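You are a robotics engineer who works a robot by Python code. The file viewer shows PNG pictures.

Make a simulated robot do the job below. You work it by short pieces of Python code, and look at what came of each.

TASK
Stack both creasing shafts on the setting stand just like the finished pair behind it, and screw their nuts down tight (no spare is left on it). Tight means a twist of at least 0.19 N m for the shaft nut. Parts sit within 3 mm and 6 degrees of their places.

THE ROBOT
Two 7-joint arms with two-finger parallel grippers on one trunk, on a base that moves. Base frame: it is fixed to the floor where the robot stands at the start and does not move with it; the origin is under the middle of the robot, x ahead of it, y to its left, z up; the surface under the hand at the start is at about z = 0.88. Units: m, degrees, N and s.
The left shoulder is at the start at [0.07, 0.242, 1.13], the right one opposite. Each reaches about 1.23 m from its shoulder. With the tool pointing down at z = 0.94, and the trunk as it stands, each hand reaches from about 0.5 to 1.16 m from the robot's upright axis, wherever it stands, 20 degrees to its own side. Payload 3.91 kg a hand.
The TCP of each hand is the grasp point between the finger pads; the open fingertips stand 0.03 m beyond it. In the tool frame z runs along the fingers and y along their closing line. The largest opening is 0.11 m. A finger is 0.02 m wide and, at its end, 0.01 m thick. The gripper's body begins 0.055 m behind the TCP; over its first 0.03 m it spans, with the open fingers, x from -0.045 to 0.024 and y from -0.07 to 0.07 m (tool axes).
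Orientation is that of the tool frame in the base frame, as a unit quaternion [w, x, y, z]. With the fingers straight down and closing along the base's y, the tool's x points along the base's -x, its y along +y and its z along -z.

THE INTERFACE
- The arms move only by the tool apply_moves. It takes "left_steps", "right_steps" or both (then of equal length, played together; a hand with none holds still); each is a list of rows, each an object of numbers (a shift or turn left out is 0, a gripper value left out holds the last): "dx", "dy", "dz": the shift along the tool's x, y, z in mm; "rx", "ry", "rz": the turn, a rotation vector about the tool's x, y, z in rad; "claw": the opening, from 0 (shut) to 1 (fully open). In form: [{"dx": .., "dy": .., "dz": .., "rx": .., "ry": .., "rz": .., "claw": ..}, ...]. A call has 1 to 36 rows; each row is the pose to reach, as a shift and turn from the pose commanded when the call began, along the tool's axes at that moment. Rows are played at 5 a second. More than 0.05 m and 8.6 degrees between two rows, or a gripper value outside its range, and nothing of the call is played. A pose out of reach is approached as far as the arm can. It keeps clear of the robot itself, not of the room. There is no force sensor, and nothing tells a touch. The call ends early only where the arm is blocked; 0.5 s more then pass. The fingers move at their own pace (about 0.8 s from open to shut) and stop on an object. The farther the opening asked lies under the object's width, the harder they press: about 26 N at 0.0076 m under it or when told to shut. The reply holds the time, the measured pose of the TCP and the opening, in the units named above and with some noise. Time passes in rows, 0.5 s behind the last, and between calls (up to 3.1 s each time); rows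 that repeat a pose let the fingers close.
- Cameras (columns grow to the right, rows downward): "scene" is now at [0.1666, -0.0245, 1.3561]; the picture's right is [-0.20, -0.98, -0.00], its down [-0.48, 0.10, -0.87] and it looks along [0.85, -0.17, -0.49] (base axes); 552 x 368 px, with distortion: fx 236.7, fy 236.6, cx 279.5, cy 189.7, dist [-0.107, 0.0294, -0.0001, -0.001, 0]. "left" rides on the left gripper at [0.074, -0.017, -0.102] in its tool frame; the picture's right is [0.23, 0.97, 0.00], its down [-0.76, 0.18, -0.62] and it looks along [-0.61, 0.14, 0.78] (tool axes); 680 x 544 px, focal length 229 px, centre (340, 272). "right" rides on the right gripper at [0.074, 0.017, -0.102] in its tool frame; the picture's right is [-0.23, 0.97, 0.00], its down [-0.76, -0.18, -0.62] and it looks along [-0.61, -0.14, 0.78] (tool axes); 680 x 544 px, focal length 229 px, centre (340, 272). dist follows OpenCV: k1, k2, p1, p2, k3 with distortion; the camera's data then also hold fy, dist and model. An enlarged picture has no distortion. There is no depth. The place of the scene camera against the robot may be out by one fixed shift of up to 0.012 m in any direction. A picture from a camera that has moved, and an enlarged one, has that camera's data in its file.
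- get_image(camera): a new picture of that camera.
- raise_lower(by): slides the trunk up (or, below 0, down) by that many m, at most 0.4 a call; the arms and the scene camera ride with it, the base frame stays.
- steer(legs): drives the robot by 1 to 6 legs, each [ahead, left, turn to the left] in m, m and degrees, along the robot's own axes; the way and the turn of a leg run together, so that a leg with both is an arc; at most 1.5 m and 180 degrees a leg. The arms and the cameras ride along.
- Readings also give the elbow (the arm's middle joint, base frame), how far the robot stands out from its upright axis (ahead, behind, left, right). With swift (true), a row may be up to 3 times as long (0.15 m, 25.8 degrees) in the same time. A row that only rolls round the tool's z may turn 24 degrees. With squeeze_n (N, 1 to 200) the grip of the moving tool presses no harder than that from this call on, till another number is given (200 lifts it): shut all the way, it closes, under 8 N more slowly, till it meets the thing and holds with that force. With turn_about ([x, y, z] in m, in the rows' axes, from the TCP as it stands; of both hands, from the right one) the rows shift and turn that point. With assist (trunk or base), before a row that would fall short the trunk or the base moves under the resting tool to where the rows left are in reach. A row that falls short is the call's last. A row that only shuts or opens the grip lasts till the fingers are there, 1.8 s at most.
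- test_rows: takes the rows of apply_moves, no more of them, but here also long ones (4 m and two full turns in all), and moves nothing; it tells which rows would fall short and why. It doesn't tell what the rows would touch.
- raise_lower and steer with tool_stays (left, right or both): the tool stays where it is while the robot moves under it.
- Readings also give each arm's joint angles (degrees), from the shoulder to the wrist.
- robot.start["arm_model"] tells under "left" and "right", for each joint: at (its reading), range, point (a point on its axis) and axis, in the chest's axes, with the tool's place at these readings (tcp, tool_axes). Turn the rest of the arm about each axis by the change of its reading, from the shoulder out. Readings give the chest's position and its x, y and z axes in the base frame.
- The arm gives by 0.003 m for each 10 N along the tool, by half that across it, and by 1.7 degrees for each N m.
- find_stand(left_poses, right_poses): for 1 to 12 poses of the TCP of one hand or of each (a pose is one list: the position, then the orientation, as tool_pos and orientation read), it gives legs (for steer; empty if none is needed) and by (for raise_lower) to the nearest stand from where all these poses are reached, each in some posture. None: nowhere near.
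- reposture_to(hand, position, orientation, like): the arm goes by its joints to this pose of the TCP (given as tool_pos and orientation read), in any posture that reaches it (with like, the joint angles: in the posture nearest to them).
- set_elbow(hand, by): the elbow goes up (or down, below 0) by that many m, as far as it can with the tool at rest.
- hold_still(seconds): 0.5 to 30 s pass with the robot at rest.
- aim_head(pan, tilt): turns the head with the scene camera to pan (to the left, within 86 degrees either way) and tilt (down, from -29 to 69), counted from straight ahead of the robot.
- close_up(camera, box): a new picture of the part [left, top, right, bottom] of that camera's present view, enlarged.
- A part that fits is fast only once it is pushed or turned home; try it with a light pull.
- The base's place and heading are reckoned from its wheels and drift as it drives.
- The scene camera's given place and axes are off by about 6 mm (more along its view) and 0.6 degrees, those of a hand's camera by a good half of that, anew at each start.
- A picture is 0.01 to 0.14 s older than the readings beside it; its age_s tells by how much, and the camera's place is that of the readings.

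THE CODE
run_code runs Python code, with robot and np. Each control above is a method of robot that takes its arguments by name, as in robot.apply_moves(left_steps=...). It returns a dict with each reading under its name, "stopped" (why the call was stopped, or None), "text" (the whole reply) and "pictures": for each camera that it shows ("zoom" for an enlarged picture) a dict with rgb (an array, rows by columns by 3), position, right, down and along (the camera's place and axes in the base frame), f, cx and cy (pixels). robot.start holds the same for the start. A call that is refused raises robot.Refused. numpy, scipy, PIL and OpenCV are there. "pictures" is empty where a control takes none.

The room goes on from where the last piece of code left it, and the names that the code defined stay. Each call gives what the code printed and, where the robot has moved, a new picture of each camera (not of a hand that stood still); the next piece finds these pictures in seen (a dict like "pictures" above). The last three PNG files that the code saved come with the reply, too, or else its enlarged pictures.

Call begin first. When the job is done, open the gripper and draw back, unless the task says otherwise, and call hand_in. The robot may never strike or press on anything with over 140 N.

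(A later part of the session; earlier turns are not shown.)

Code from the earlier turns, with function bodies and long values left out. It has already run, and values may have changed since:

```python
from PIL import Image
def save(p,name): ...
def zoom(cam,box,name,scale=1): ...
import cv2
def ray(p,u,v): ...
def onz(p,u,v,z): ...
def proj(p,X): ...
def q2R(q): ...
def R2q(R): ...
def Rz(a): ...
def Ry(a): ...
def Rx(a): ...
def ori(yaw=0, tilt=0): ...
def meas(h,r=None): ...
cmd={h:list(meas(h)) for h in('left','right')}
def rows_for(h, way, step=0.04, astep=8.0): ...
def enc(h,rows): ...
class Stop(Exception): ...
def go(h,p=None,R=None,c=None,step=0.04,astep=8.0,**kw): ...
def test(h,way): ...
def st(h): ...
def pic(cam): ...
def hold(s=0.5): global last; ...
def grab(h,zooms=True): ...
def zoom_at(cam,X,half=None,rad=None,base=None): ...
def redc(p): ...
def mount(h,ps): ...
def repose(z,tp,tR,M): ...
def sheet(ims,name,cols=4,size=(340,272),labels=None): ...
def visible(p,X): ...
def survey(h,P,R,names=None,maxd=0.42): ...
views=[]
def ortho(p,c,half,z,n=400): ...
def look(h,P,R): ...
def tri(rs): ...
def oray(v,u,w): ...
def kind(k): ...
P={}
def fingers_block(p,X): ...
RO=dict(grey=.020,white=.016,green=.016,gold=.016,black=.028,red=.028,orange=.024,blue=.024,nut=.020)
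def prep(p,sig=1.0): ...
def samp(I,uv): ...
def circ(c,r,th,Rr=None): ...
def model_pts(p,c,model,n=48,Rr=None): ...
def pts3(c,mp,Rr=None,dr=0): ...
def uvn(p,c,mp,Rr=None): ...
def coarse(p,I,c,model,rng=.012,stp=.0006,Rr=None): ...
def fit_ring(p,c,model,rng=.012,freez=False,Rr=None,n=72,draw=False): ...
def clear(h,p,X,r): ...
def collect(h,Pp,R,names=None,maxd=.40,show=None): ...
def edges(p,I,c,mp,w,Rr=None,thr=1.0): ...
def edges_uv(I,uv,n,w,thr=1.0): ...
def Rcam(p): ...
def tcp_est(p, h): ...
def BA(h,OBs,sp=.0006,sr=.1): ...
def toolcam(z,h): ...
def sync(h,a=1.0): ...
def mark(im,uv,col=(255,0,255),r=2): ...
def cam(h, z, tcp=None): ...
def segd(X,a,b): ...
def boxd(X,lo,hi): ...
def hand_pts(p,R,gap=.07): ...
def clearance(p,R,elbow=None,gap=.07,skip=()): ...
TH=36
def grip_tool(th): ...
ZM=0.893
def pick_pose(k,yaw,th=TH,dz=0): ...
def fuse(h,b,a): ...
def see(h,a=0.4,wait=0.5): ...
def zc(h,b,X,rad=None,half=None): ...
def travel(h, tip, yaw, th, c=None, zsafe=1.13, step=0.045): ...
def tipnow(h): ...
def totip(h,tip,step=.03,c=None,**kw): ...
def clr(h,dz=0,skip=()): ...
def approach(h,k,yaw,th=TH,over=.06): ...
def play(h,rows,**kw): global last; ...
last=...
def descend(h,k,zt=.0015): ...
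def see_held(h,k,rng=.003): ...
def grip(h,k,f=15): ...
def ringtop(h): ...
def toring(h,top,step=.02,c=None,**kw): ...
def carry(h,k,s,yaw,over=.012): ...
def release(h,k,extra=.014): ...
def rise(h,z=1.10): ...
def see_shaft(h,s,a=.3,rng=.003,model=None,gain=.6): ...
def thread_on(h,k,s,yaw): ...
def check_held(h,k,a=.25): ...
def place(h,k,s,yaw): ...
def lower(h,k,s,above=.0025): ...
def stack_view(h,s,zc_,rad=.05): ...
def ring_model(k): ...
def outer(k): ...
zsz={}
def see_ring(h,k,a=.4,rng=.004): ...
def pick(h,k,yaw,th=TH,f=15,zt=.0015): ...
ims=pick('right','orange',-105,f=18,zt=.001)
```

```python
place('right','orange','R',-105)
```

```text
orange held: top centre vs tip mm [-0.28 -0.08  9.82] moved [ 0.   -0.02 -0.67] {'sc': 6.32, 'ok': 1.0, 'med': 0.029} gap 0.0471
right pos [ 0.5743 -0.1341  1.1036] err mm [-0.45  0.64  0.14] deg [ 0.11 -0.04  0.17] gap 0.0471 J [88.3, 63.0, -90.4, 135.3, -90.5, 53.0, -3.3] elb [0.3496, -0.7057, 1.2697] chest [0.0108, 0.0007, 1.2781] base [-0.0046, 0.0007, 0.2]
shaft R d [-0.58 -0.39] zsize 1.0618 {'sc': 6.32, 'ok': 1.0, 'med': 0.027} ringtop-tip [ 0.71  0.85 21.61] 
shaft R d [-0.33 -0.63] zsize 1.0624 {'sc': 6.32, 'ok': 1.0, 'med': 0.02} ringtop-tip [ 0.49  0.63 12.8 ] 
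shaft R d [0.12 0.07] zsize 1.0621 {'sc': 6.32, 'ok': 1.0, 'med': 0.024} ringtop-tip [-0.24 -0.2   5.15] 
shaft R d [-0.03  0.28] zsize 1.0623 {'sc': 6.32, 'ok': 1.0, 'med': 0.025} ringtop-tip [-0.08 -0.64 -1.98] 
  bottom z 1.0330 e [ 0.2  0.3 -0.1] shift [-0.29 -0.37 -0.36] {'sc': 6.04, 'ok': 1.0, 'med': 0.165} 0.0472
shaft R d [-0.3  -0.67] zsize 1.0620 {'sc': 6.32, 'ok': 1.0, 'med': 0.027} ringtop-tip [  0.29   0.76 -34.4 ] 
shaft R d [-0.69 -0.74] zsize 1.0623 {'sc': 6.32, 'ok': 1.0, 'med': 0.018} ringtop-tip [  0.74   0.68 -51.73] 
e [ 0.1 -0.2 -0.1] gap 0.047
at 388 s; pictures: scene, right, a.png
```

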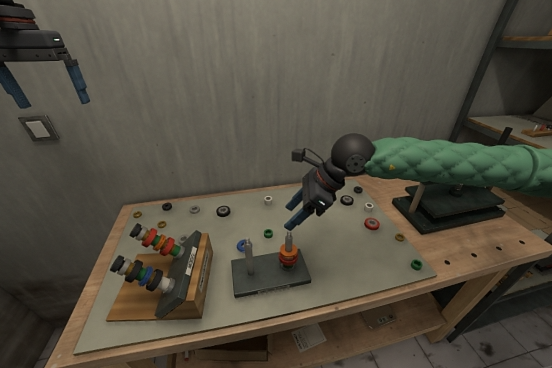

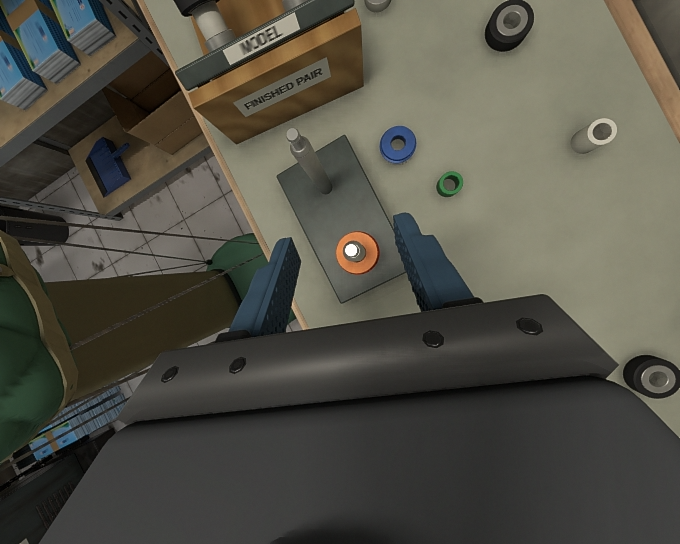

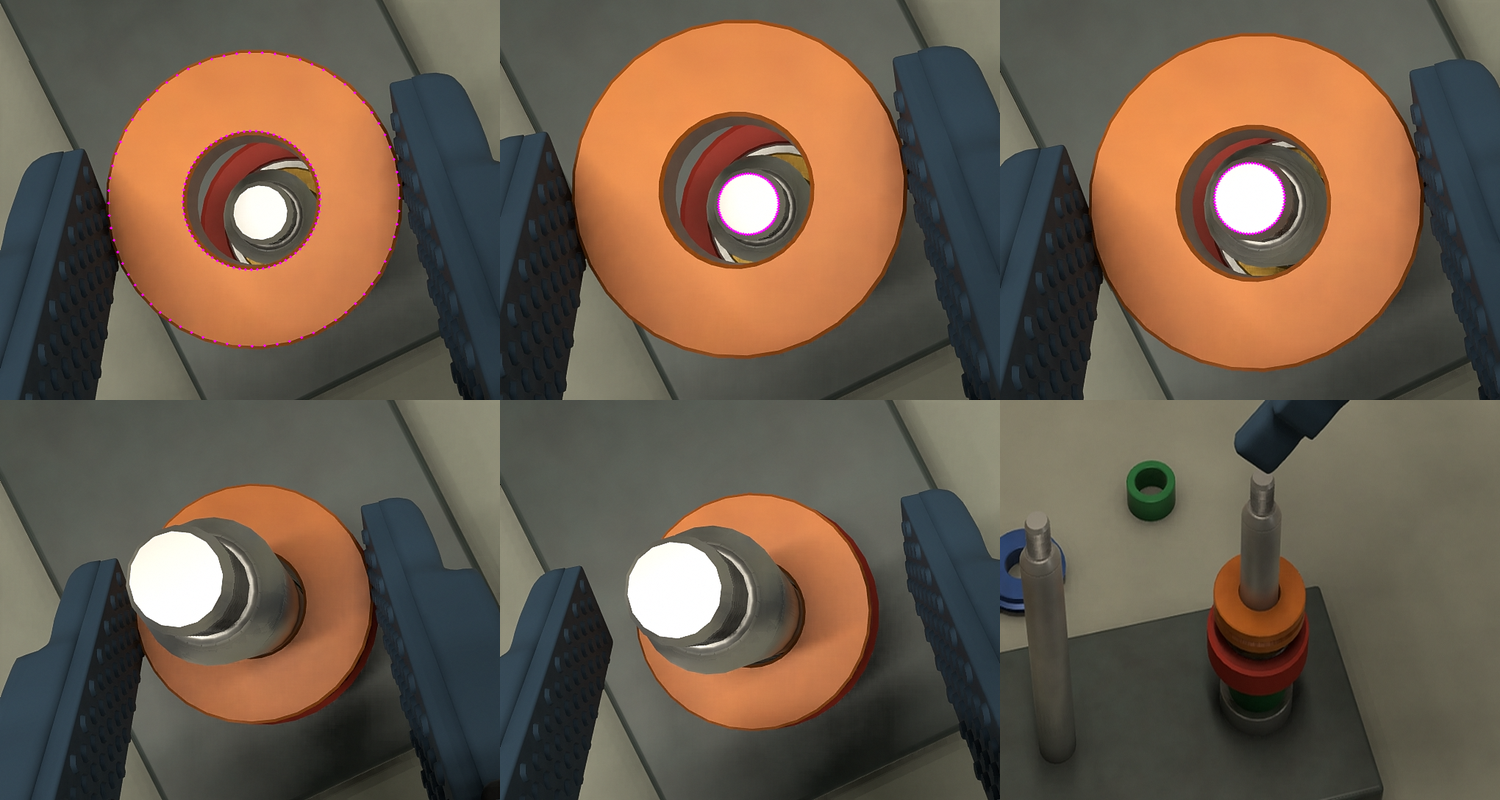

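```python
def elbow(h,by):
    global last
    last=robot.set_elbow(hand=h,by=by); see(h,.9); st(h)
totip('right',np.r_[tipnow('right')[:2],1.13]); elbow('right',.12)
P['green4'][:2]=[.504,-.521]
ims=pick('right','green4',-145); sheet(ims,'b.png',5,(300,240))
place('right','green4','R',-105)
```

```text
right pos [ 0.5738 -0.1342  1.1613] err mm [ 0.27 -0.02  0.2 ] deg [ 0.02 -0.01 -0.04] gap 0.0617 J [117.8, 60.4, -115.7, 135.2, -78.1, 44.0, -5.7] elb [0.3372, -0.6966, 1.4027] chest [0.0105, -0.0002, 1.2778] base [-0.0046, 0.0007, 0.2]
clear [(81, 'handle'), (93, 'gold3'), (93, 'pbase')]
green4 seen [ 0.504  -0.5229  0.909 ] z by size 0.9074 {'sc': 6.16, 'ok': 1.0, 'med': 0.116} 0.032 tip-ring [ 0.6 -0.1 45.3] e [ 0.7 -2.7  1.5]
clear at grip [(72, 'gold3'), (80, 'handle'), (86, 'pbase')]
right pos [ 0.4951 -0.5299  0.9851] err mm [-0.11 -0.19  1.02] deg [ 0.06 -0.05  0.04] gap 0.0538 J [112.3, 110.8, -124.1, 131.3, -95.5, 49.8, -15.4] elb [-0.0716, -0.7573, 1.1929] chest [0.0072, -0.0011, 1.2727] base [-0.0046, 0.0007, 0.2]
green4 seen [ 0.5037 -0.5242  0.909 ] z by size 0.9086 {'sc': 6.32, 'ok': 1.0, 'med': 0.034} 0.029 tip-ring [-0.   1.9  3.5] e [-0.7  1.1 -0.9]
green4 seen [ 0.5037 -0.5248  0.909 ] z by size 0.9093 {'sc': 6.3, 'ok': 1.0, 'med': 0.036} 0.025 tip-ring [ -0.3   1.3 -15.2] e [-0.7  1.8 -1.8]
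green4 held: top centre vs tip mm [-0.26  0.16 15.56] moved [-0.59  1.46  0.33] {'sc': 6.25, 'ok': 1.0, 'med': 0.029} gap 0.0303
green4 held: top centre vs tip mm [-0.26  0.13 16.17] moved [ 0.02 -0.02  0.61] {'sc': 5.88, 'ok': 1.0, 'med': 0.069} gap 0.0303
green4 held: top centre vs tip mm [-0.35 -0.04 15.54] moved [-0.01  0.03 -0.63] {'sc': 6.25, 'ok': 1.0, 'med': 0.025} gap 0.0303
right pos [ 0.5749 -0.1326  1.1042] err mm [0.29 1.86 1.87] deg [ 0.03 -0.23 -0.22] gap 0.0303 J [99.2, 62.3, -102.2, 135.5, -89.1, 47.8, -2.6] elb [0.3518, -0.7053, 1.3128] chest [0.0109, -0.0002, 1.2751] base [-0.0046, 0.0007, 0.2]
shaft R d [ 0.14 -1.61] zsize 1.0615 {'sc': 6.32, 'ok': 1.0, 'med': 0.026} ringtop-tip [-0.22  2.72 26.79] 
shaft R d [ 1.17 -0.25] zsize 1.0620 {'sc': 6.32, 'ok': 1.0, 'med': 0.025} ringtop-tip [-1.6   0.04 17.29] 
shaft R d [-0.04  0.07] zsize 1.0625 {'sc': 6.32, 'ok': 1.0, 'med': 0.02} ringtop-tip [-0.03 -0.53  8.87] 
shaft R d [ 0.46 -0.28] zsize 1.0615 {'sc': 6.32, 'ok': 1.0, 'med': 0.031} ringtop-tip [-0.89  0.17  2.6 ] 
  bottom z 1.0328 e [-0.2 -0.8 -0.7] shift [-0.08 -0.13  0.1 ] {'sc': 6.16, 'ok': 1.0, 'med': 0.028} 0.0303
shaft R d [0.27 0.23] zsize 1.0616 {'sc': 6.32, 'ok': 1.0, 'med': 0.032} ringtop-tip [ -0.28  -0.42 -32.91] 
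e [-0.  -0.9  0. ] gap 0.0299
at 423 s; pictures: scene, right, b.png, a.png
```

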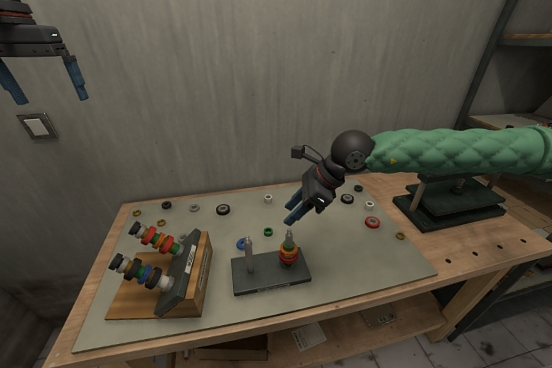

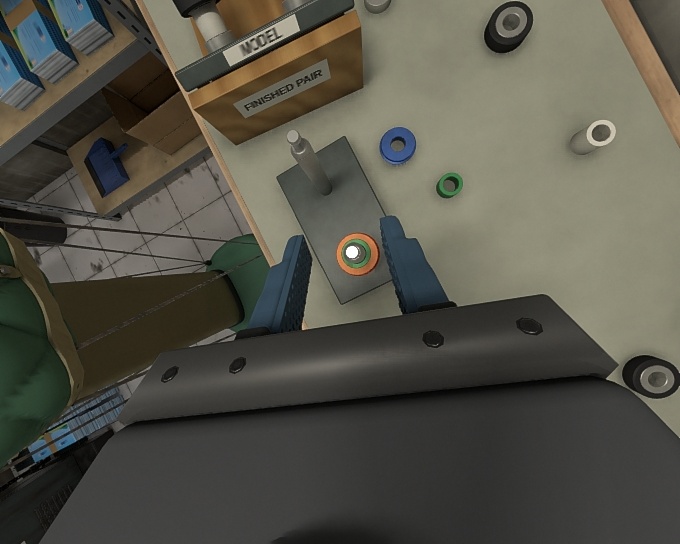

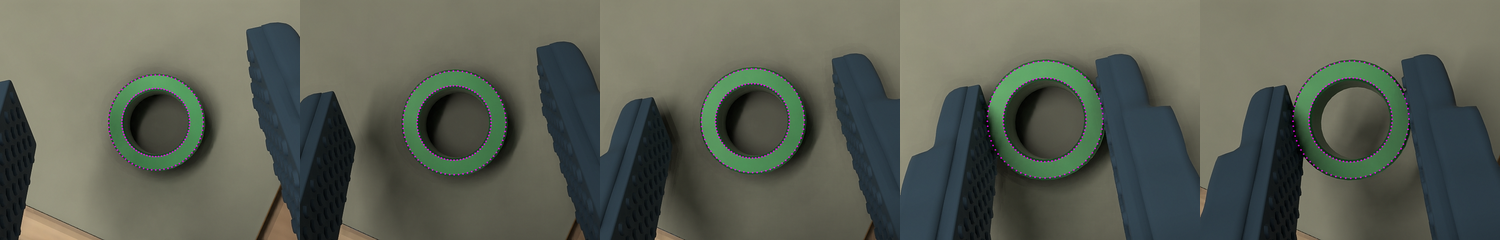

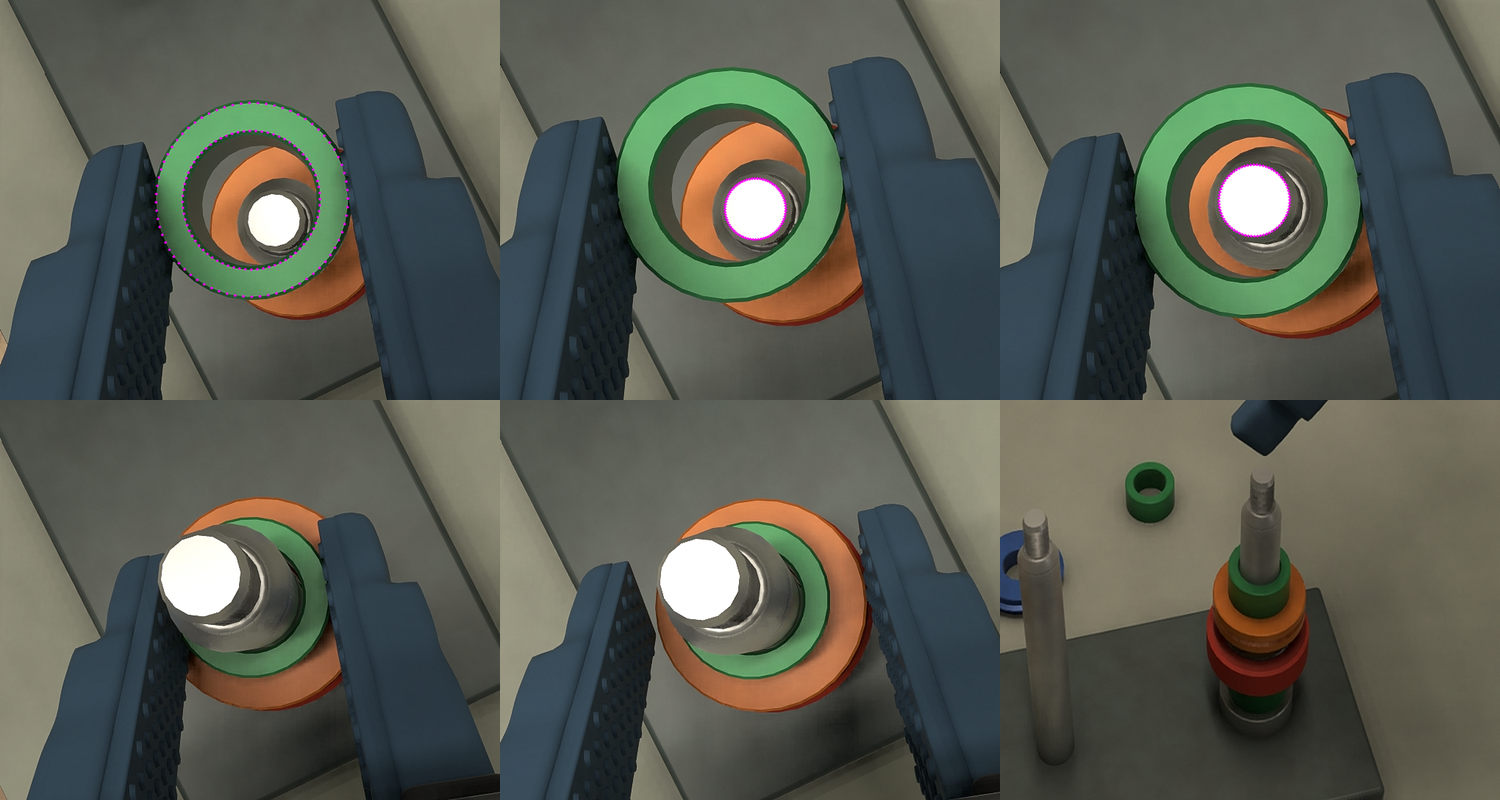

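```python
def approach(h,k,yaw,th=TH,over=.06):
    op=(2*RO[kind(k)]+.022)/.11
    travel(h,np.r_[P[k][:2],1.13],yaw,th,c=op); see(h,.9,0)
    cl_=clr(h,ZM+over-tipnow(h)[2],skip=(k,)); print('clear',cl_)
    if cl_[0][0]<10: st(h); raise Stop('tight')
    totip(h,np.r_[P[k][:2],ZM+over],step=.04)
    im=see_ring(h,k,.8,rng=.008); print('clear at grip',clr(h,ZM+.0015-tipnow(h)[2],skip=(k,))); st(h); return im
ims=pick('right','red2',-185,f=20,zt=.002); sheet(ims,'b.png',5,(300,240))
place('right','red2','R',-105)
```

```text
clear [(75, 'pbase'), (76, 'white2'), (79, 'gold3')]
red2 seen [ 0.7055 -0.4746  0.909 ] z by size 0.9081 {'sc': 6.32, 'ok': 1.0, 'med': 0.058} 0.02 tip-ring [-1.2 -2.4 45.4] e [-2.5 -2.6  1.8]
clear at grip [(40, 'gold3'), (54, 'pbase'), (64, 'white2')]
right pos [ 0.6924 -0.4759  0.9845] err mm [-0.57  0.07  0.21] deg [-0.02  0.05  0.06] gap 0.0761 J [91.5, 80.2, -108.1, 122.4, -131.6, 54.6, 62.2] elb [0.1964, -0.7697, 1.2683] chest [0.0094, -0.0014, 1.2792] base [-0.0046, 0.0007, 0.2]
red2 seen [ 0.7049 -0.4763  0.909 ] z by size 0.9091 {'sc': 6.32, 'ok': 1.0, 'med': 0.025} 0.023 tip-ring [0.9 3.  3.6] e [ 0.8  2.5 -0.8]
red2 seen [ 0.705  -0.4746  0.909 ] z by size 0.9103 {'sc': 6.32, 'ok': 1.0, 'med': 0.14} 0.019 tip-ring [  0.   -1.2 -14.8] e [ 0.3  1.2 -1.9]
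red2 held: top centre vs tip mm [-0.93  0.3  15.97] moved [-0.87 -0.86  1.19] {'sc': 6.32, 'ok': 1.0, 'med': 0.02} gap 0.0525
red2 held: top centre vs tip mm [-0.91  0.36 15.97] moved [ 0.01 -0.01 -0.  ] {'sc': 6.32, 'ok': 1.0, 'med': 0.02} gap 0.0525
red2 held: top centre vs tip mm [-0.55 -0.89 15.94] moved [-0.01 -0.03 -0.03] {'sc': 6.32, 'ok': 1.0, 'med': 0.019} gap 0.0525
right pos [ 0.5746 -0.1358  1.1002] err mm [-0.38 -1.36 -0.71] deg [ 0.19 -0.21  0.22] gap 0.0525 J [94.9, 62.8, -99.4, 135.1, -90.2, 48.4, -4.1] elb [0.3475, -0.7074, 1.3035] chest [0.0114, 0.0002, 1.2843] base [-0.0046, 0.0007, 0.2]
shaft R d [-1.45  0.27] zsize 1.0630 {'sc': 6.32, 'ok': 1.0, 'med': 0.027} ringtop-tip [ 1.55 -0.87 23.97] 
shaft R d [-0.18 -1.03] zsize 1.0618 {'sc': 6.32, 'ok': 1.0, 'med': 0.022} ringtop-tip [ 0.15  1.04 17.2 ] 
shaft R d [ 1.47 -0.98] zsize 1.0612 {'sc': 6.32, 'ok': 1.0, 'med': 0.033} ringtop-tip [-2.19  1.06  9.32] 
shaft R d [ 0.08 -0.03] zsize 1.0613 {'sc': 6.32, 'ok': 1.0, 'med': 0.034} ringtop-tip [-0.41 -0.29  2.42] 
  bottom z 1.0331 e [-0.5  0.1  0.4] shift [-0.01  0.01 -0.03] {'sc': 6.32, 'ok': 1.0, 'med': 0.021} 0.0526
e [ 0.7 -0.4  0.3] gap 0.0525
at 454 s; pictures: scene, right, b.png, a.png
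```

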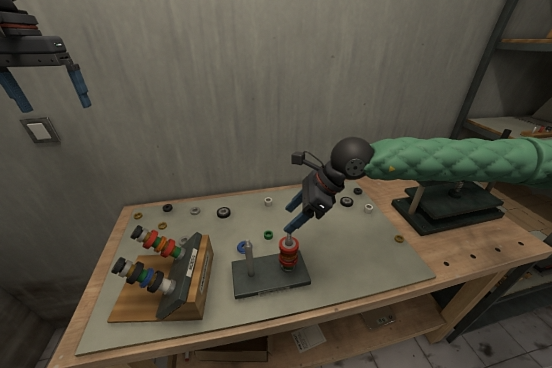

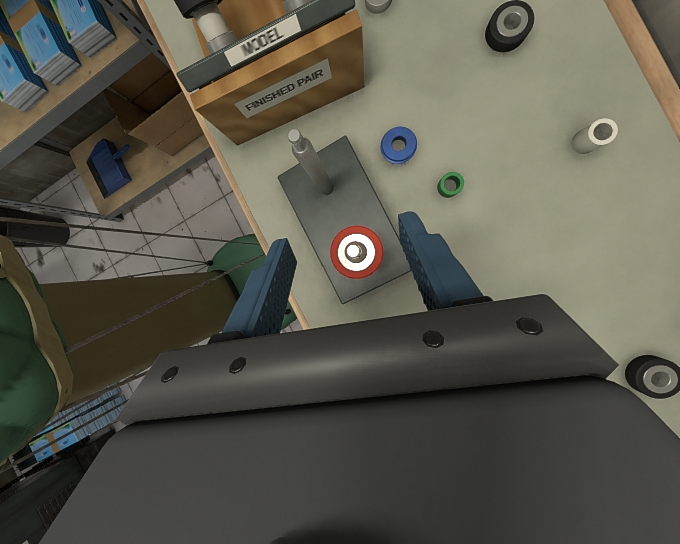

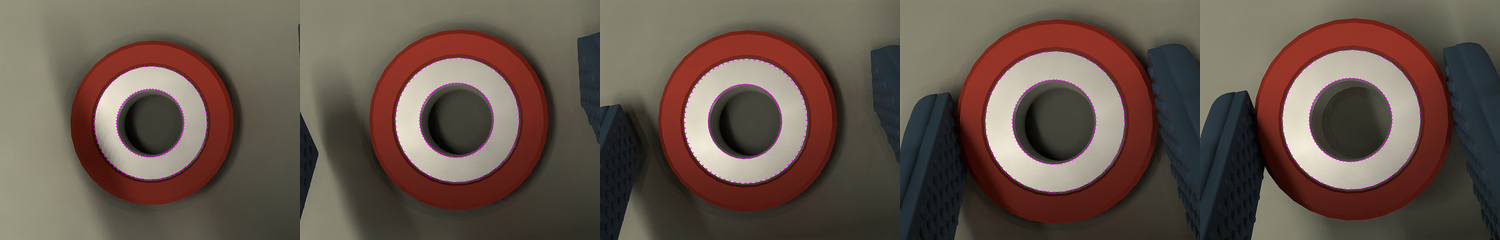

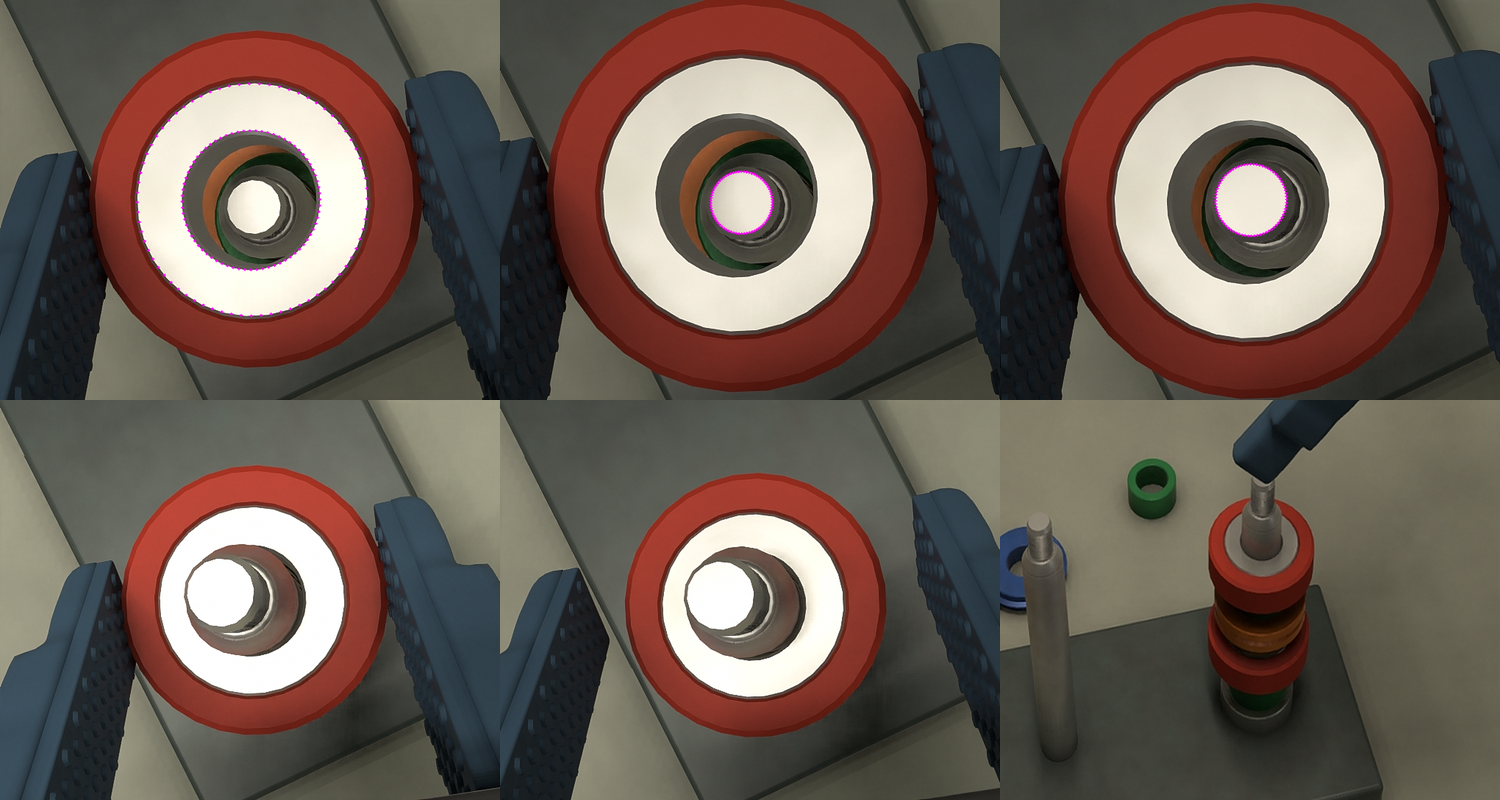

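```python
ims=pick('right','gold3',-205,zt=.001); sheet(ims,'b.png',5,(300,240))
place('right','gold3','R',-105)
```

```text
clear [(33, 'pbase'), (47, 'press'), (56, 'handle')]
gold3 seen [ 0.6242 -0.5416  0.903 ] z by size 0.9045 {'sc': 5.44, 'ok': 0.99, 'med': 0.077} 0.139 tip-ring [-0.4 -0.8 53.9] e [-0.9  0.2  4.9]
clear at grip [(14, 'pbase'), (48, 'press'), (56, 'handle')]
right pos [ 0.6138 -0.5381  0.9874] err mm [ 0.35 -0.62  0.66] deg [-0.05  0.02  0.07] gap 0.0538 J [77.7, 88.6, -95.8, 128.7, -138.7, 65.0, 79.3] elb [0.1184, -0.7817, 1.2712] chest [0.0076, -0.0008, 1.287] base [-0.0046, 0.0007, 0.2]
gold3 seen [ 0.6232 -0.542   0.903 ] z by size 0.9035 {'sc': 6.32, 'ok': 1.0, 'med': 0.035} 0.034 tip-ring [1.2 0.4 8.9] e [ 0.5 -0.1 -2.2]
gold3 seen [ 0.6236 -0.5411  0.903 ] z by size 0.9024 {'sc': 6.32, 'ok': 1.0, 'med': 0.045} 0.032 tip-ring [-0.6 -0.6 -9.2] e [-0.3  0.8 -0.6]
gold3 held: top centre vs tip mm [ 0.37  0.1  10.02] moved [-0.2  -0.48  0.78] {'sc': 5.67, 'ok': 1.0, 'med': 0.067} gap 0.0291
gold3 held: top centre vs tip mm [0.46 0.09 9.54] moved [ 0.09 -0.02 -0.49] {'sc': 5.76, 'ok': 1.0, 'med': 0.038} gap 0.0291
gold3 held: top centre vs tip mm [-0.14  0.41  9.52] moved [ 0.01 -0.02 -0.02] {'sc': 6.26, 'ok': 1.0, 'med': 0.028} gap 0.0291
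right pos [ 0.5745 -0.1342  1.1042] err mm [0.13 0.97 1.42] deg [ 0.07  0.11 -0.15] gap 0.0291 J [85.8, 62.9, -89.7, 135.3, -92.3, 52.8, -3.0] elb [0.3498, -0.7059, 1.276] chest [0.011, 0.001, 1.2933] base [-0.0046, 0.0007, 0.2]
shaft R d [ 0.09 -1.04] zsize 1.0619 {'sc': 6.32, 'ok': 1.0, 'med': 0.027} ringtop-tip [-0.51  1.63 20.98] 
shaft R d [-0.26 -0.02] zsize 1.0629 {'sc': 6.32, 'ok': 1.0, 'med': 0.022} ringtop-tip [ 0.08 -0.14 10.59] 
shaft R d [-0.09 -0.51] zsize 1.0628 {'sc': 6.32, 'ok': 1.0, 'med': 0.025} ringtop-tip [0.37 0.63 3.17] 
shaft R d [-0.37 -0.5 ] zsize 1.0621 {'sc': 6.32, 'ok': 1.0, 'med': 0.022} ringtop-tip [ 0.55  0.57 -3.76] 
  bottom z 1.0330 e [-0.8  0.9 -0.2] shift [-0.04  0.03 -0.25] {'sc': 6.27, 'ok': 1.0, 'med': 0.024} 0.0291
e [-1.  -0.7 -0.9] gap 0.0291
at 484 s; pictures: scene, right, b.png, a.png
```

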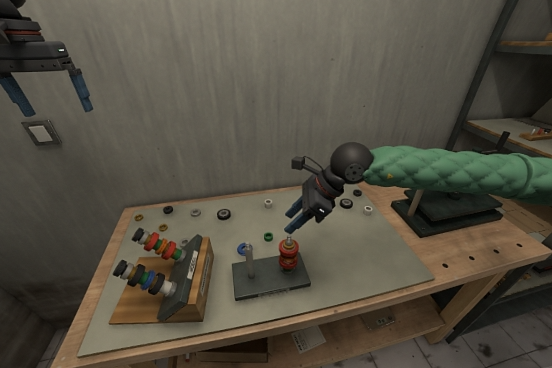

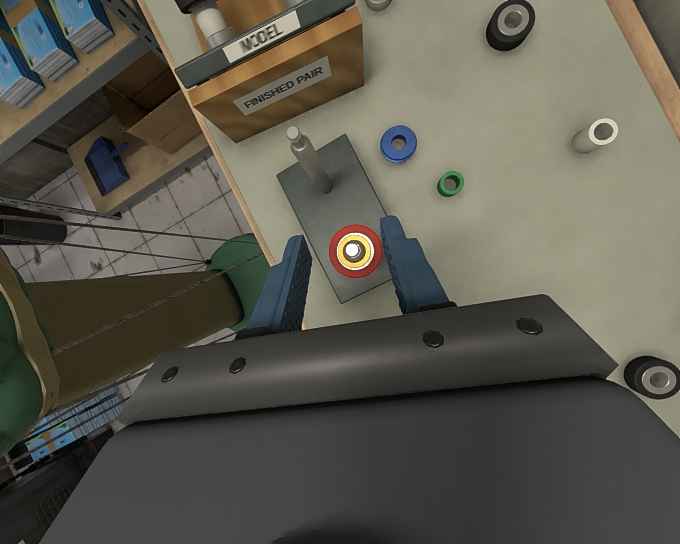

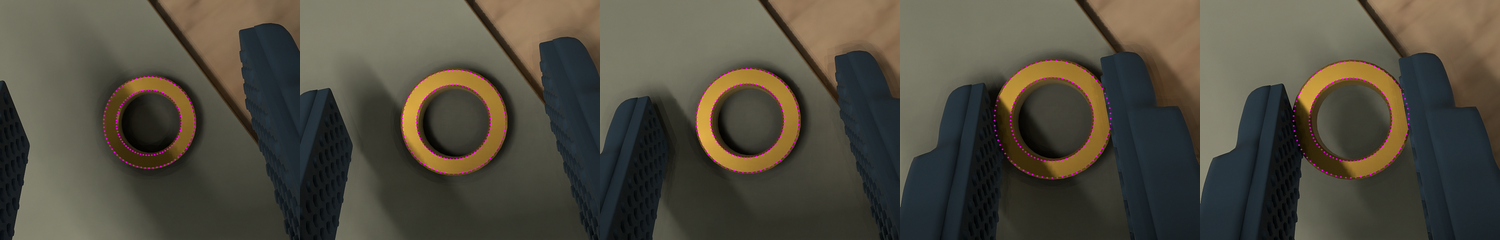

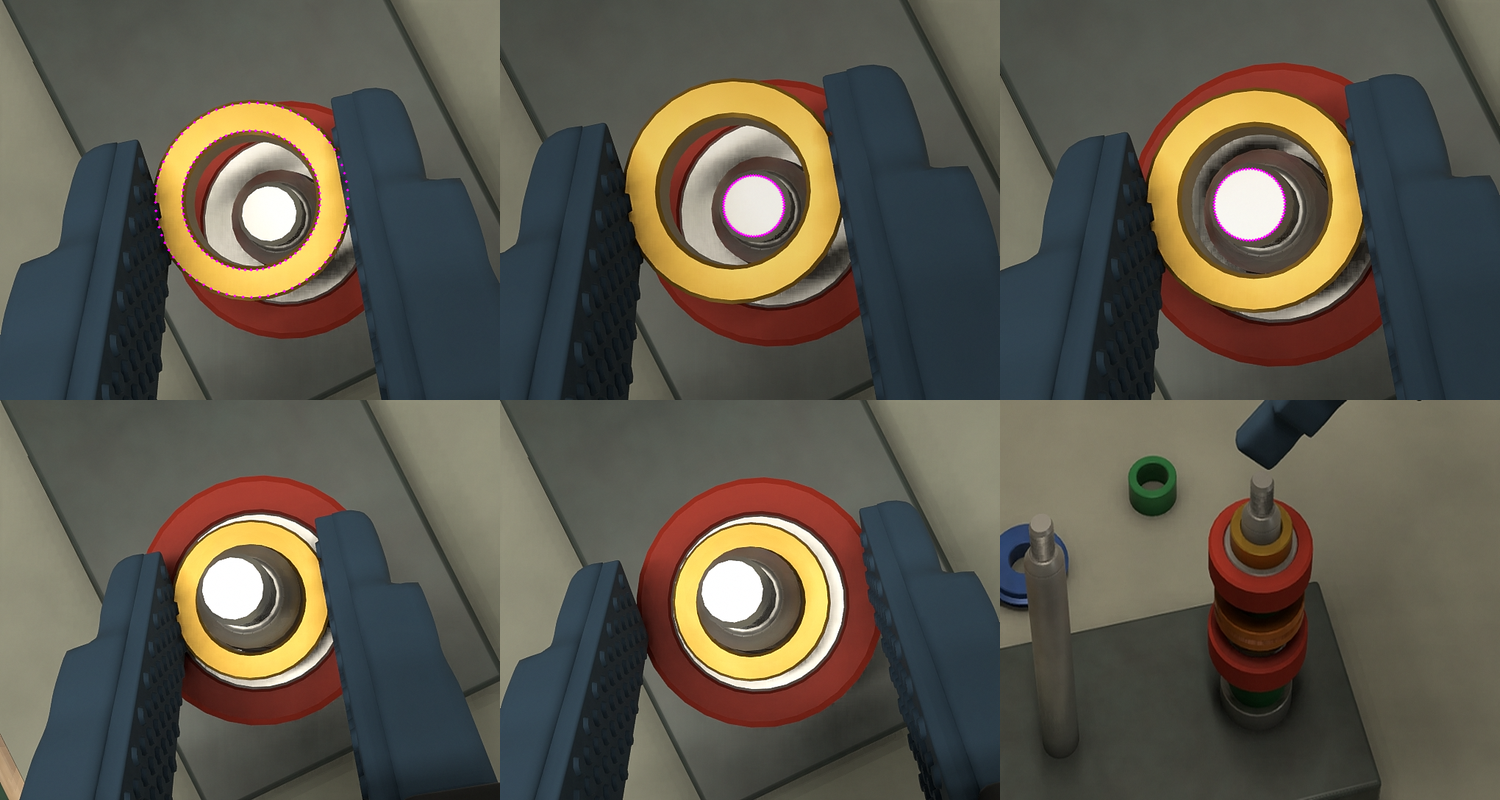

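```python
X,e=tri([oray(views[3],511,91),oray(views[4],524,96)]); print(X,e)
ims=pick('right','grey4',-205,zt=.0015); sheet(ims,'b.png',5,(300,240))
place('right','grey4','R',-105)
```

```text
[ 0.9871 -0.4567  0.9123] [np.float64(0.1), np.float64(0.1)]
clear [(42, 'handle'), (64, 'green2'), (65, 'black2')]
grey4 seen [ 0.9523 -0.391   0.905 ] z by size 0.9076 {'sc': 5.76, 'ok': 0.99, 'med': 0.088} 0.171 tip-ring [ 6.   2.8 51. ] e [4.5 3.2 3.7]
clear at grip [(33, 'green2'), (34, 'black2'), (43, 'handle')]
right pos [ 0.9485 -0.3828  0.987 ] err mm [0.63 0.58 1.18] deg [ 0.05 -0.05  0.07] gap 0.0621 J [81.0, 49.9, -93.1, 90.4, -131.9, 67.7, 76.2] elb [0.4437, -0.6325, 1.2417] chest [0.0123, -0.0, 1.2981] base [-0.0046, 0.0007, 0.2]
grey4 seen [ 0.954  -0.3899  0.905 ] z by size 0.9070 {'sc': 6.28, 'ok': 1.0, 'med': 0.076} 0.16 tip-ring [-2.9 -1.1  7.6] e [-2.3  0.1 -0.9]
grey4 seen [ 0.9538 -0.3905  0.905 ] z by size 0.9067 {'sc': 6.32, 'ok': 1.0, 'med': 0.053} 0.15 tip-ring [  0.2   0.7 -10.8] e [-0.1  0.1 -0.6]
grey4 held: top centre vs tip mm [ 1.17 -0.46 11.79] moved [1.38 0.29 1.02] {'sc': 6.13, 'ok': 1.0, 'med': 0.147} gap 0.0365
grey4 held: top centre vs tip mm [ 1.36 -0.4  10.88] moved [ 0.19  0.04 -0.91] {'sc': 5.87, 'ok': 1.0, 'med': 0.065} gap 0.0365
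grey4 held: top centre vs tip mm [ 0.13  1.47 10.14] moved [-0.02  0.07 -0.74] {'sc': 6.18, 'ok': 1.0, 'med': 0.028} gap 0.0365
right pos [ 0.5748 -0.1356  1.1017] err mm [ 0.56  0.57 -0.81] deg [ 0.03 -0.02 -0.07] gap 0.0365 J [84.0, 63.0, -89.2, 135.2, -93.8, 52.5, -3.3] elb [0.3471, -0.7099, 1.2737] chest [0.0111, 0.0001, 1.3027] base [-0.0046, 0.0007, 0.2]
shaft R d [-0.24 -1.14] zsize 1.0625 {'sc': 6.32, 'ok': 1.0, 'med': 0.019} ringtop-tip [ 0.16  1.79 20.32] 
shaft R d [-0.08  0.13] zsize 1.0625 {'sc': 6.32, 'ok': 1.0, 'med': 0.018} ringtop-tip [ 0.06 -0.45 13.01] 
shaft R d [0.24 0.1 ] zsize 1.0627 {'sc': 6.32, 'ok': 1.0, 'med': 0.023} ringtop-tip [-0.25 -0.46  4.92] 
shaft R d [-0.58 -0.19] zsize 1.0630 {'sc': 6.32, 'ok': 1.0, 'med': 0.03} ringtop-tip [ 1.09 -0.06 -2.24] 
  bottom z 1.0349 e [-0.4 -1.3 -0.2] shift [ 0.   -0.01 -0.03] {'sc': 6.15, 'ok': 0.99, 'med': 0.036} 0.0365
e [-0.3 -1.  -0.2] gap 0.0365
at 511 s; pictures: scene, right, b.png, a.png
```

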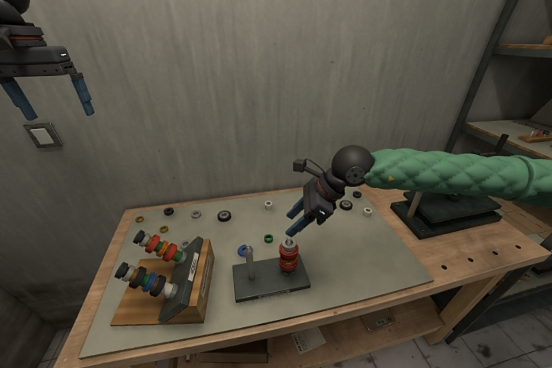

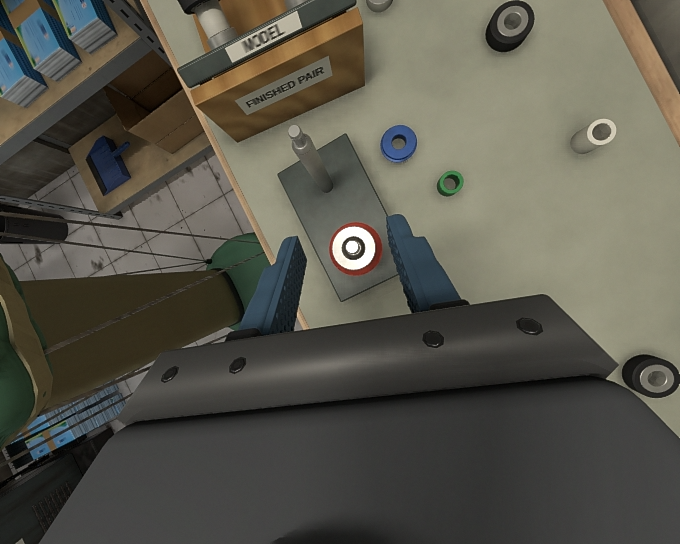

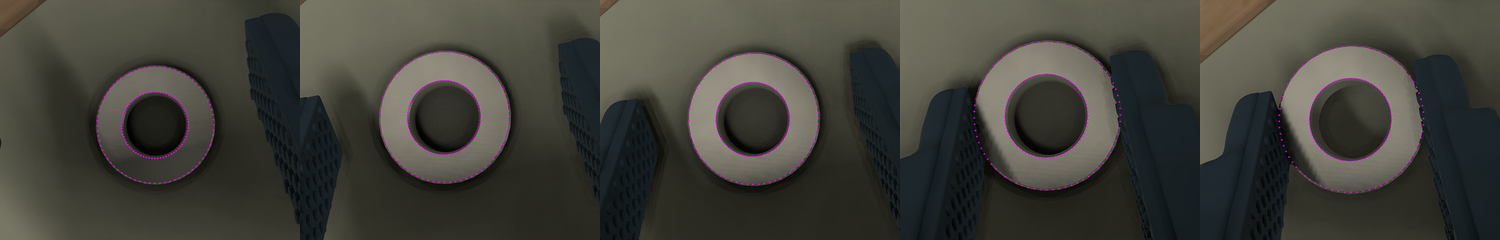

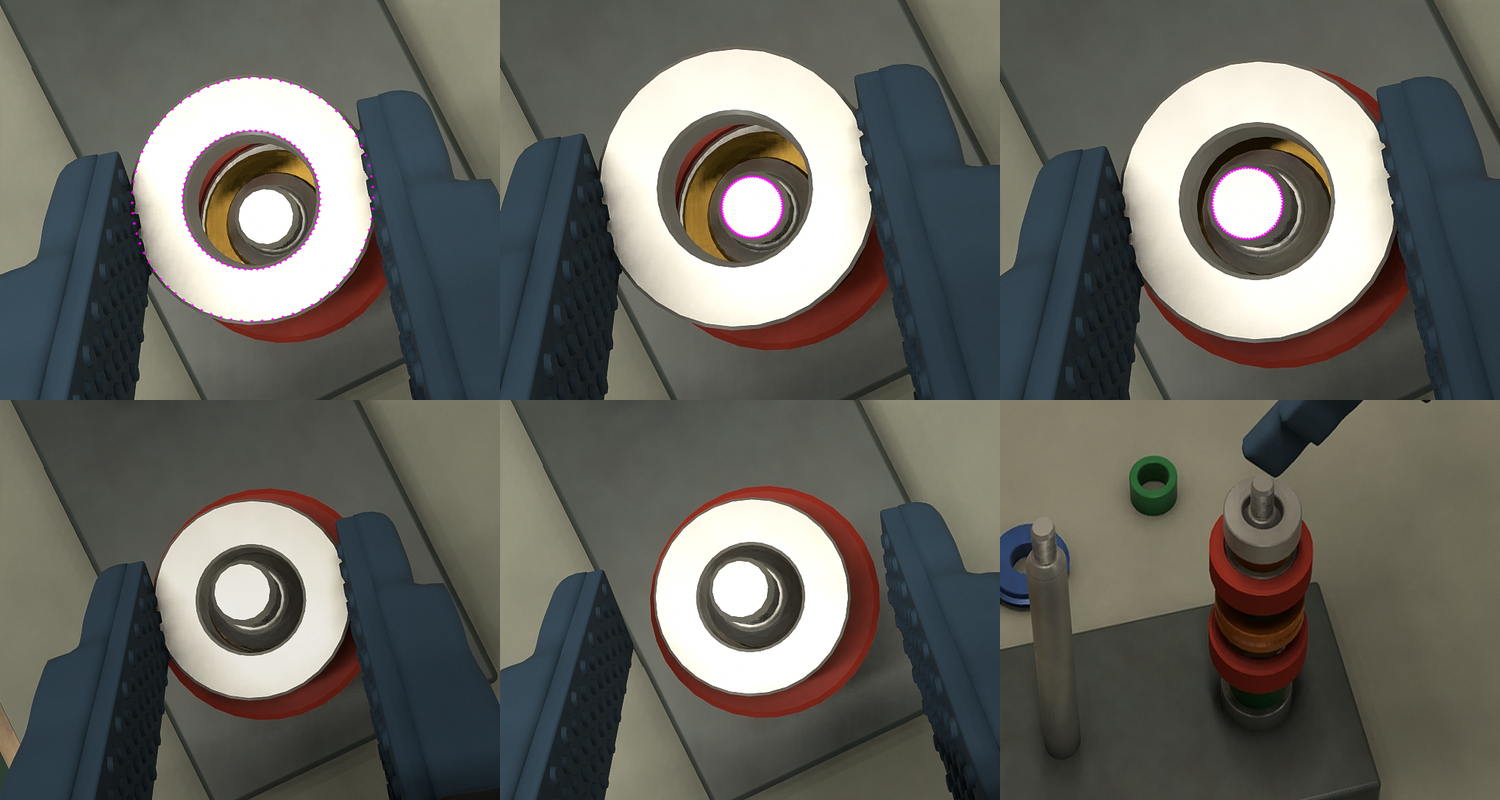

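```python
P['green2'][:2]=[.987,-.458]
travel('right',[0.66,-0.42,1.22],-120,0); see('right',.9)
see('left',1.0); st('left')
travel('left',[0.70,0.33,1.34],60,0); see('left',1.0); st('left')
J=list(last['left_joint angles']); like=J[:4]+[J[4]-180,-J[5],J[6]-180]; print(like)
try:
    last=robot.reposture_to(hand='left',position=[float(x) for x in cmd['left'][0]],orientation=R2q(cmd['left'][1]),like=like); print(last['text'])
except robot.Refused as e: print('refused',e)
see('left',1.0); st('left')
```

```text
left pos [0.7201 0.3585 1.4102] err mm [-0.05 -0.63  0.31] deg [-0.05 -0.01  0.02] gap 0.1101 J [120.4, 57.6, -97.0, 101.8, 109.6, -104.6, 46.0] elb [0.3514, 0.6803, 1.4673] chest [0.0094, -0.0006, 1.3074] base [-0.0046, 0.0007, 0.2]
left pos [0.699  0.331  1.3707] err mm [ 0.25 -0.59 -0.1 ] deg [-0.07 -0.01 -0.02] gap 0.1101 J [121.9, 58.2, -101.8, 107.8, 110.1, -99.0, 109.6] elb [0.3398, 0.6797, 1.4708] chest [0.01, -0.0008, 1.3076] base [-0.0046, 0.0007, 0.2]
[121.9, 58.2, -101.8, 107.8, -69.9, 99.0, -70.4]
time: 520.2
left_tool_pos: [0.7788, 0.2436, 1.424]
left_orientation: [0.652, 0.431, 0.623, 0.03]
left_finger_gap: 0.1101
left_joint angles: [117.8, 67.2, -104.5, 122.2, 43.5, -25.3, 24.8]
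left_elbow: [0.2874, 0.7263, 1.4127]
right_tool_pos: [0.6567, -0.4184, 1.2478]
right_orientation: [0.0, 0.866, 0.5, 0.001]
right_finger_gap: 0.0534
right_joint angles: [99.8, 71.1, -85.8, 115.8, -81.6, 100.3, -14.4]
right_elbow: [0.2776, -0.7408, 1.3472]
trunk travel left (down, up): [-0.753, 0.187]
robot x, y, heading: [-0.0047, 0.0007, 0.2]
stands out: [0.839, 0.27, 0.814, 0.829]
chest position: [0.0092, -0.0021, 1.3072]
chest axes: [[1.0, 0.0004, -0.0073], [-0.0004, 1.0, 0.001], [0.0073, -0.001, 1.0]]
head pan, tilt: [-11.4, 35.0]
stopped (left hand): the arm was blocked; the commanded pose is now the measured one
left pos [0.7793 0.2438 1.4237] err mm [ 0.28 -0.17 -0.47] deg [0.07 0.02 0.03] gap 0.1101 J [117.9, 67.2, -104.5, 122.2, 43.6, -25.3, 24.8] elb [0.2874, 0.7263, 1.4127] chest [0.0096, -0.0017, 1.3072] base [-0.0046, 0.0007, 0.2]
at 521 s; pictures: scene, right, left
```

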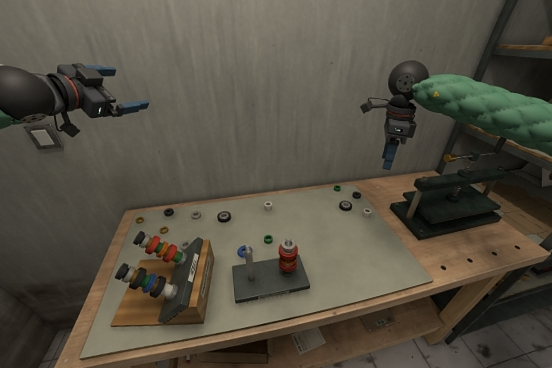

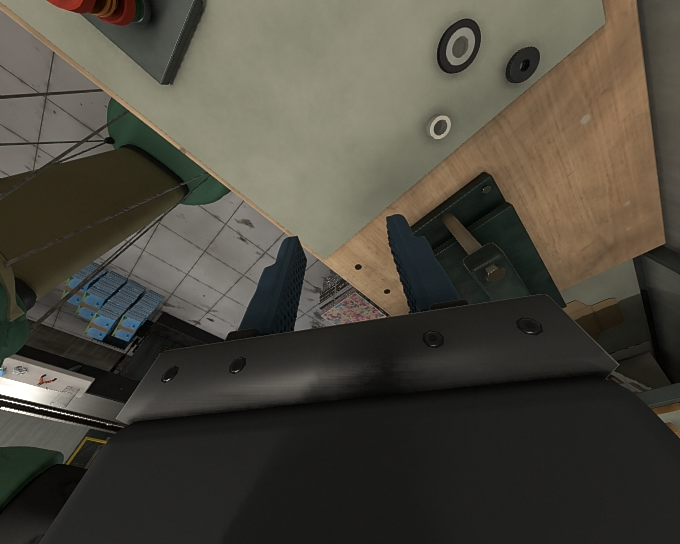

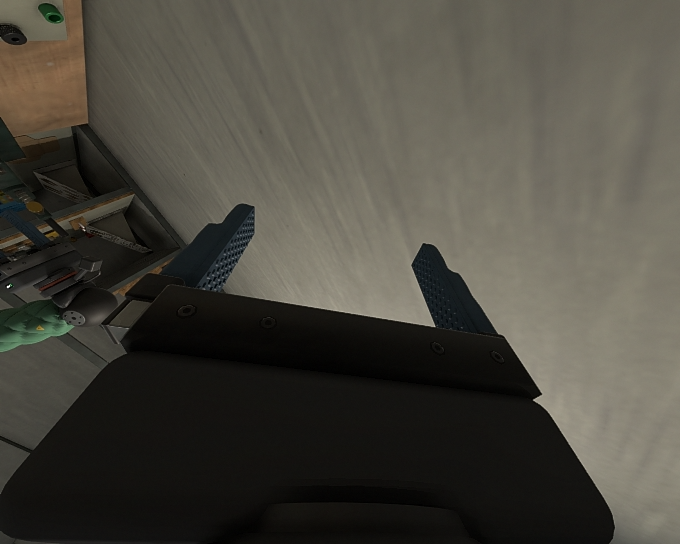

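```python
last=robot.aim_head(pan=70,tilt=5); hold(.5)
pL=pic('scene'); im=cv2.resize(pL['rgb'],None,fx=2,fy=2,interpolation=cv2.INTER_CUBIC); mark(im,proj(pL,np.array(last['left_elbow']))*2,r=4); Image.fromarray(im).save('a.png')
last=robot.aim_head(pan=60,tilt=35); hold(.5)
pL2=pic('scene'); im=cv2.resize(pL2['rgb'],None,fx=2,fy=2,interpolation=cv2.INTER_CUBIC); Image.fromarray(im).save('b.png'); st('left')
```

```text
left pos [0.7796 0.2438 1.4246] err mm [ 0.58 -0.17  0.43] deg [ 0.09 -0.1   0.11] gap 0.1101 J [117.9, 67.2, -104.5, 122.2, 43.6, -25.3, 24.9] elb [0.2874, 0.7263, 1.4127] chest [0.0096, -0.0016, 1.3072] base [-0.0046, 0.0007, 0.2]
at 525 s; pictures: scene, a.png, b.png
```

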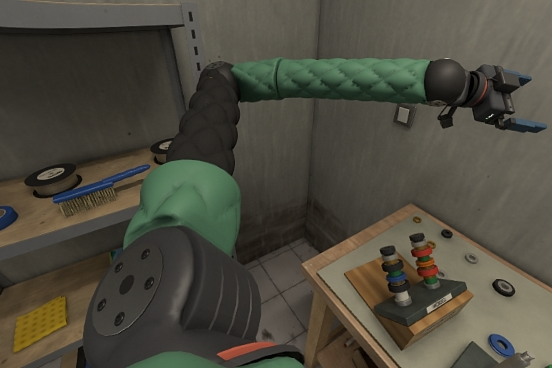

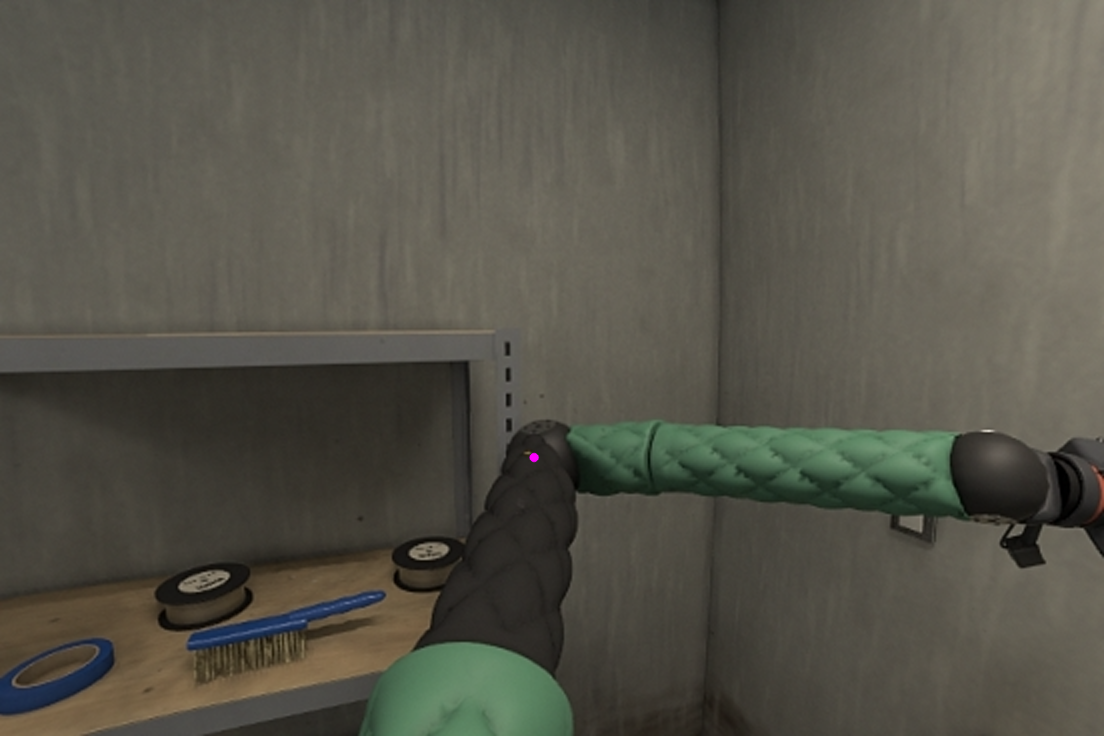

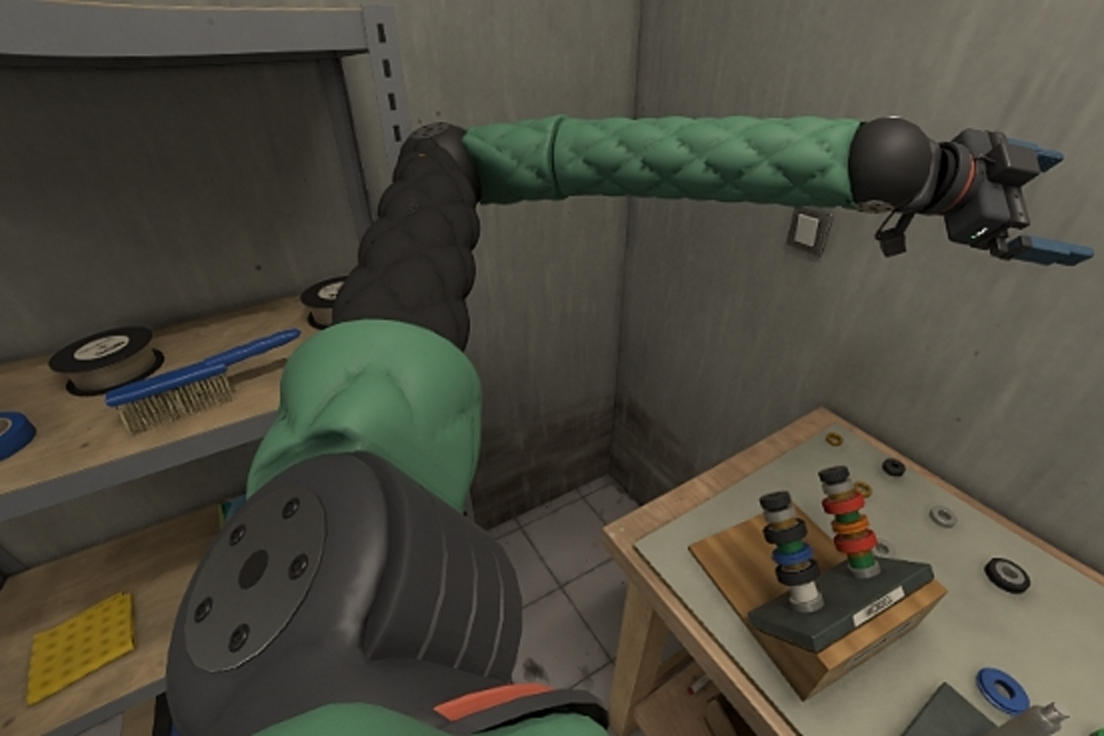

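```python
sync('left')
go('left',cmd['left'][0]+[0.02,-0.04,0],step=.01); st('left')
go('left',cmd['left'][0]+[0.02,-0.18,0],step=.03); st('left')
hold(.5)
pL3=pic('scene'); Image.fromarray(cv2.resize(pL3['rgb'],None,fx=2,fy=2,interpolation=cv2.INTER_CUBIC)).save('a.png')
```

```text
left pos [0.8003 0.2033 1.4235] err mm [ 0.7 -0.5 -1.1] deg [-0.14  0.1  -0.15] gap 0.1101 J [114.4, 62.4, -101.2, 120.5, 39.4, -28.0, 29.3] elb [0.3305, 0.7038, 1.4171] chest [0.0098, -0.0008, 1.3073] base [-0.0046, 0.0007, 0.2]
left pos [0.8175 0.022  1.4233] err mm [-2.1 -1.8 -1.3] deg [-0.14  0.1  -0.15] gap 0.1101 J [109.0, 43.9, -95.2, 117.2, 29.0, -41.7, 42.1] elb [0.4642, 0.5893, 1.4422] chest [0.0119, -0.0014, 1.3072] base [-0.0046, 0.0007, 0.2]
at 529 s; pictures: scene, left, a.png
```

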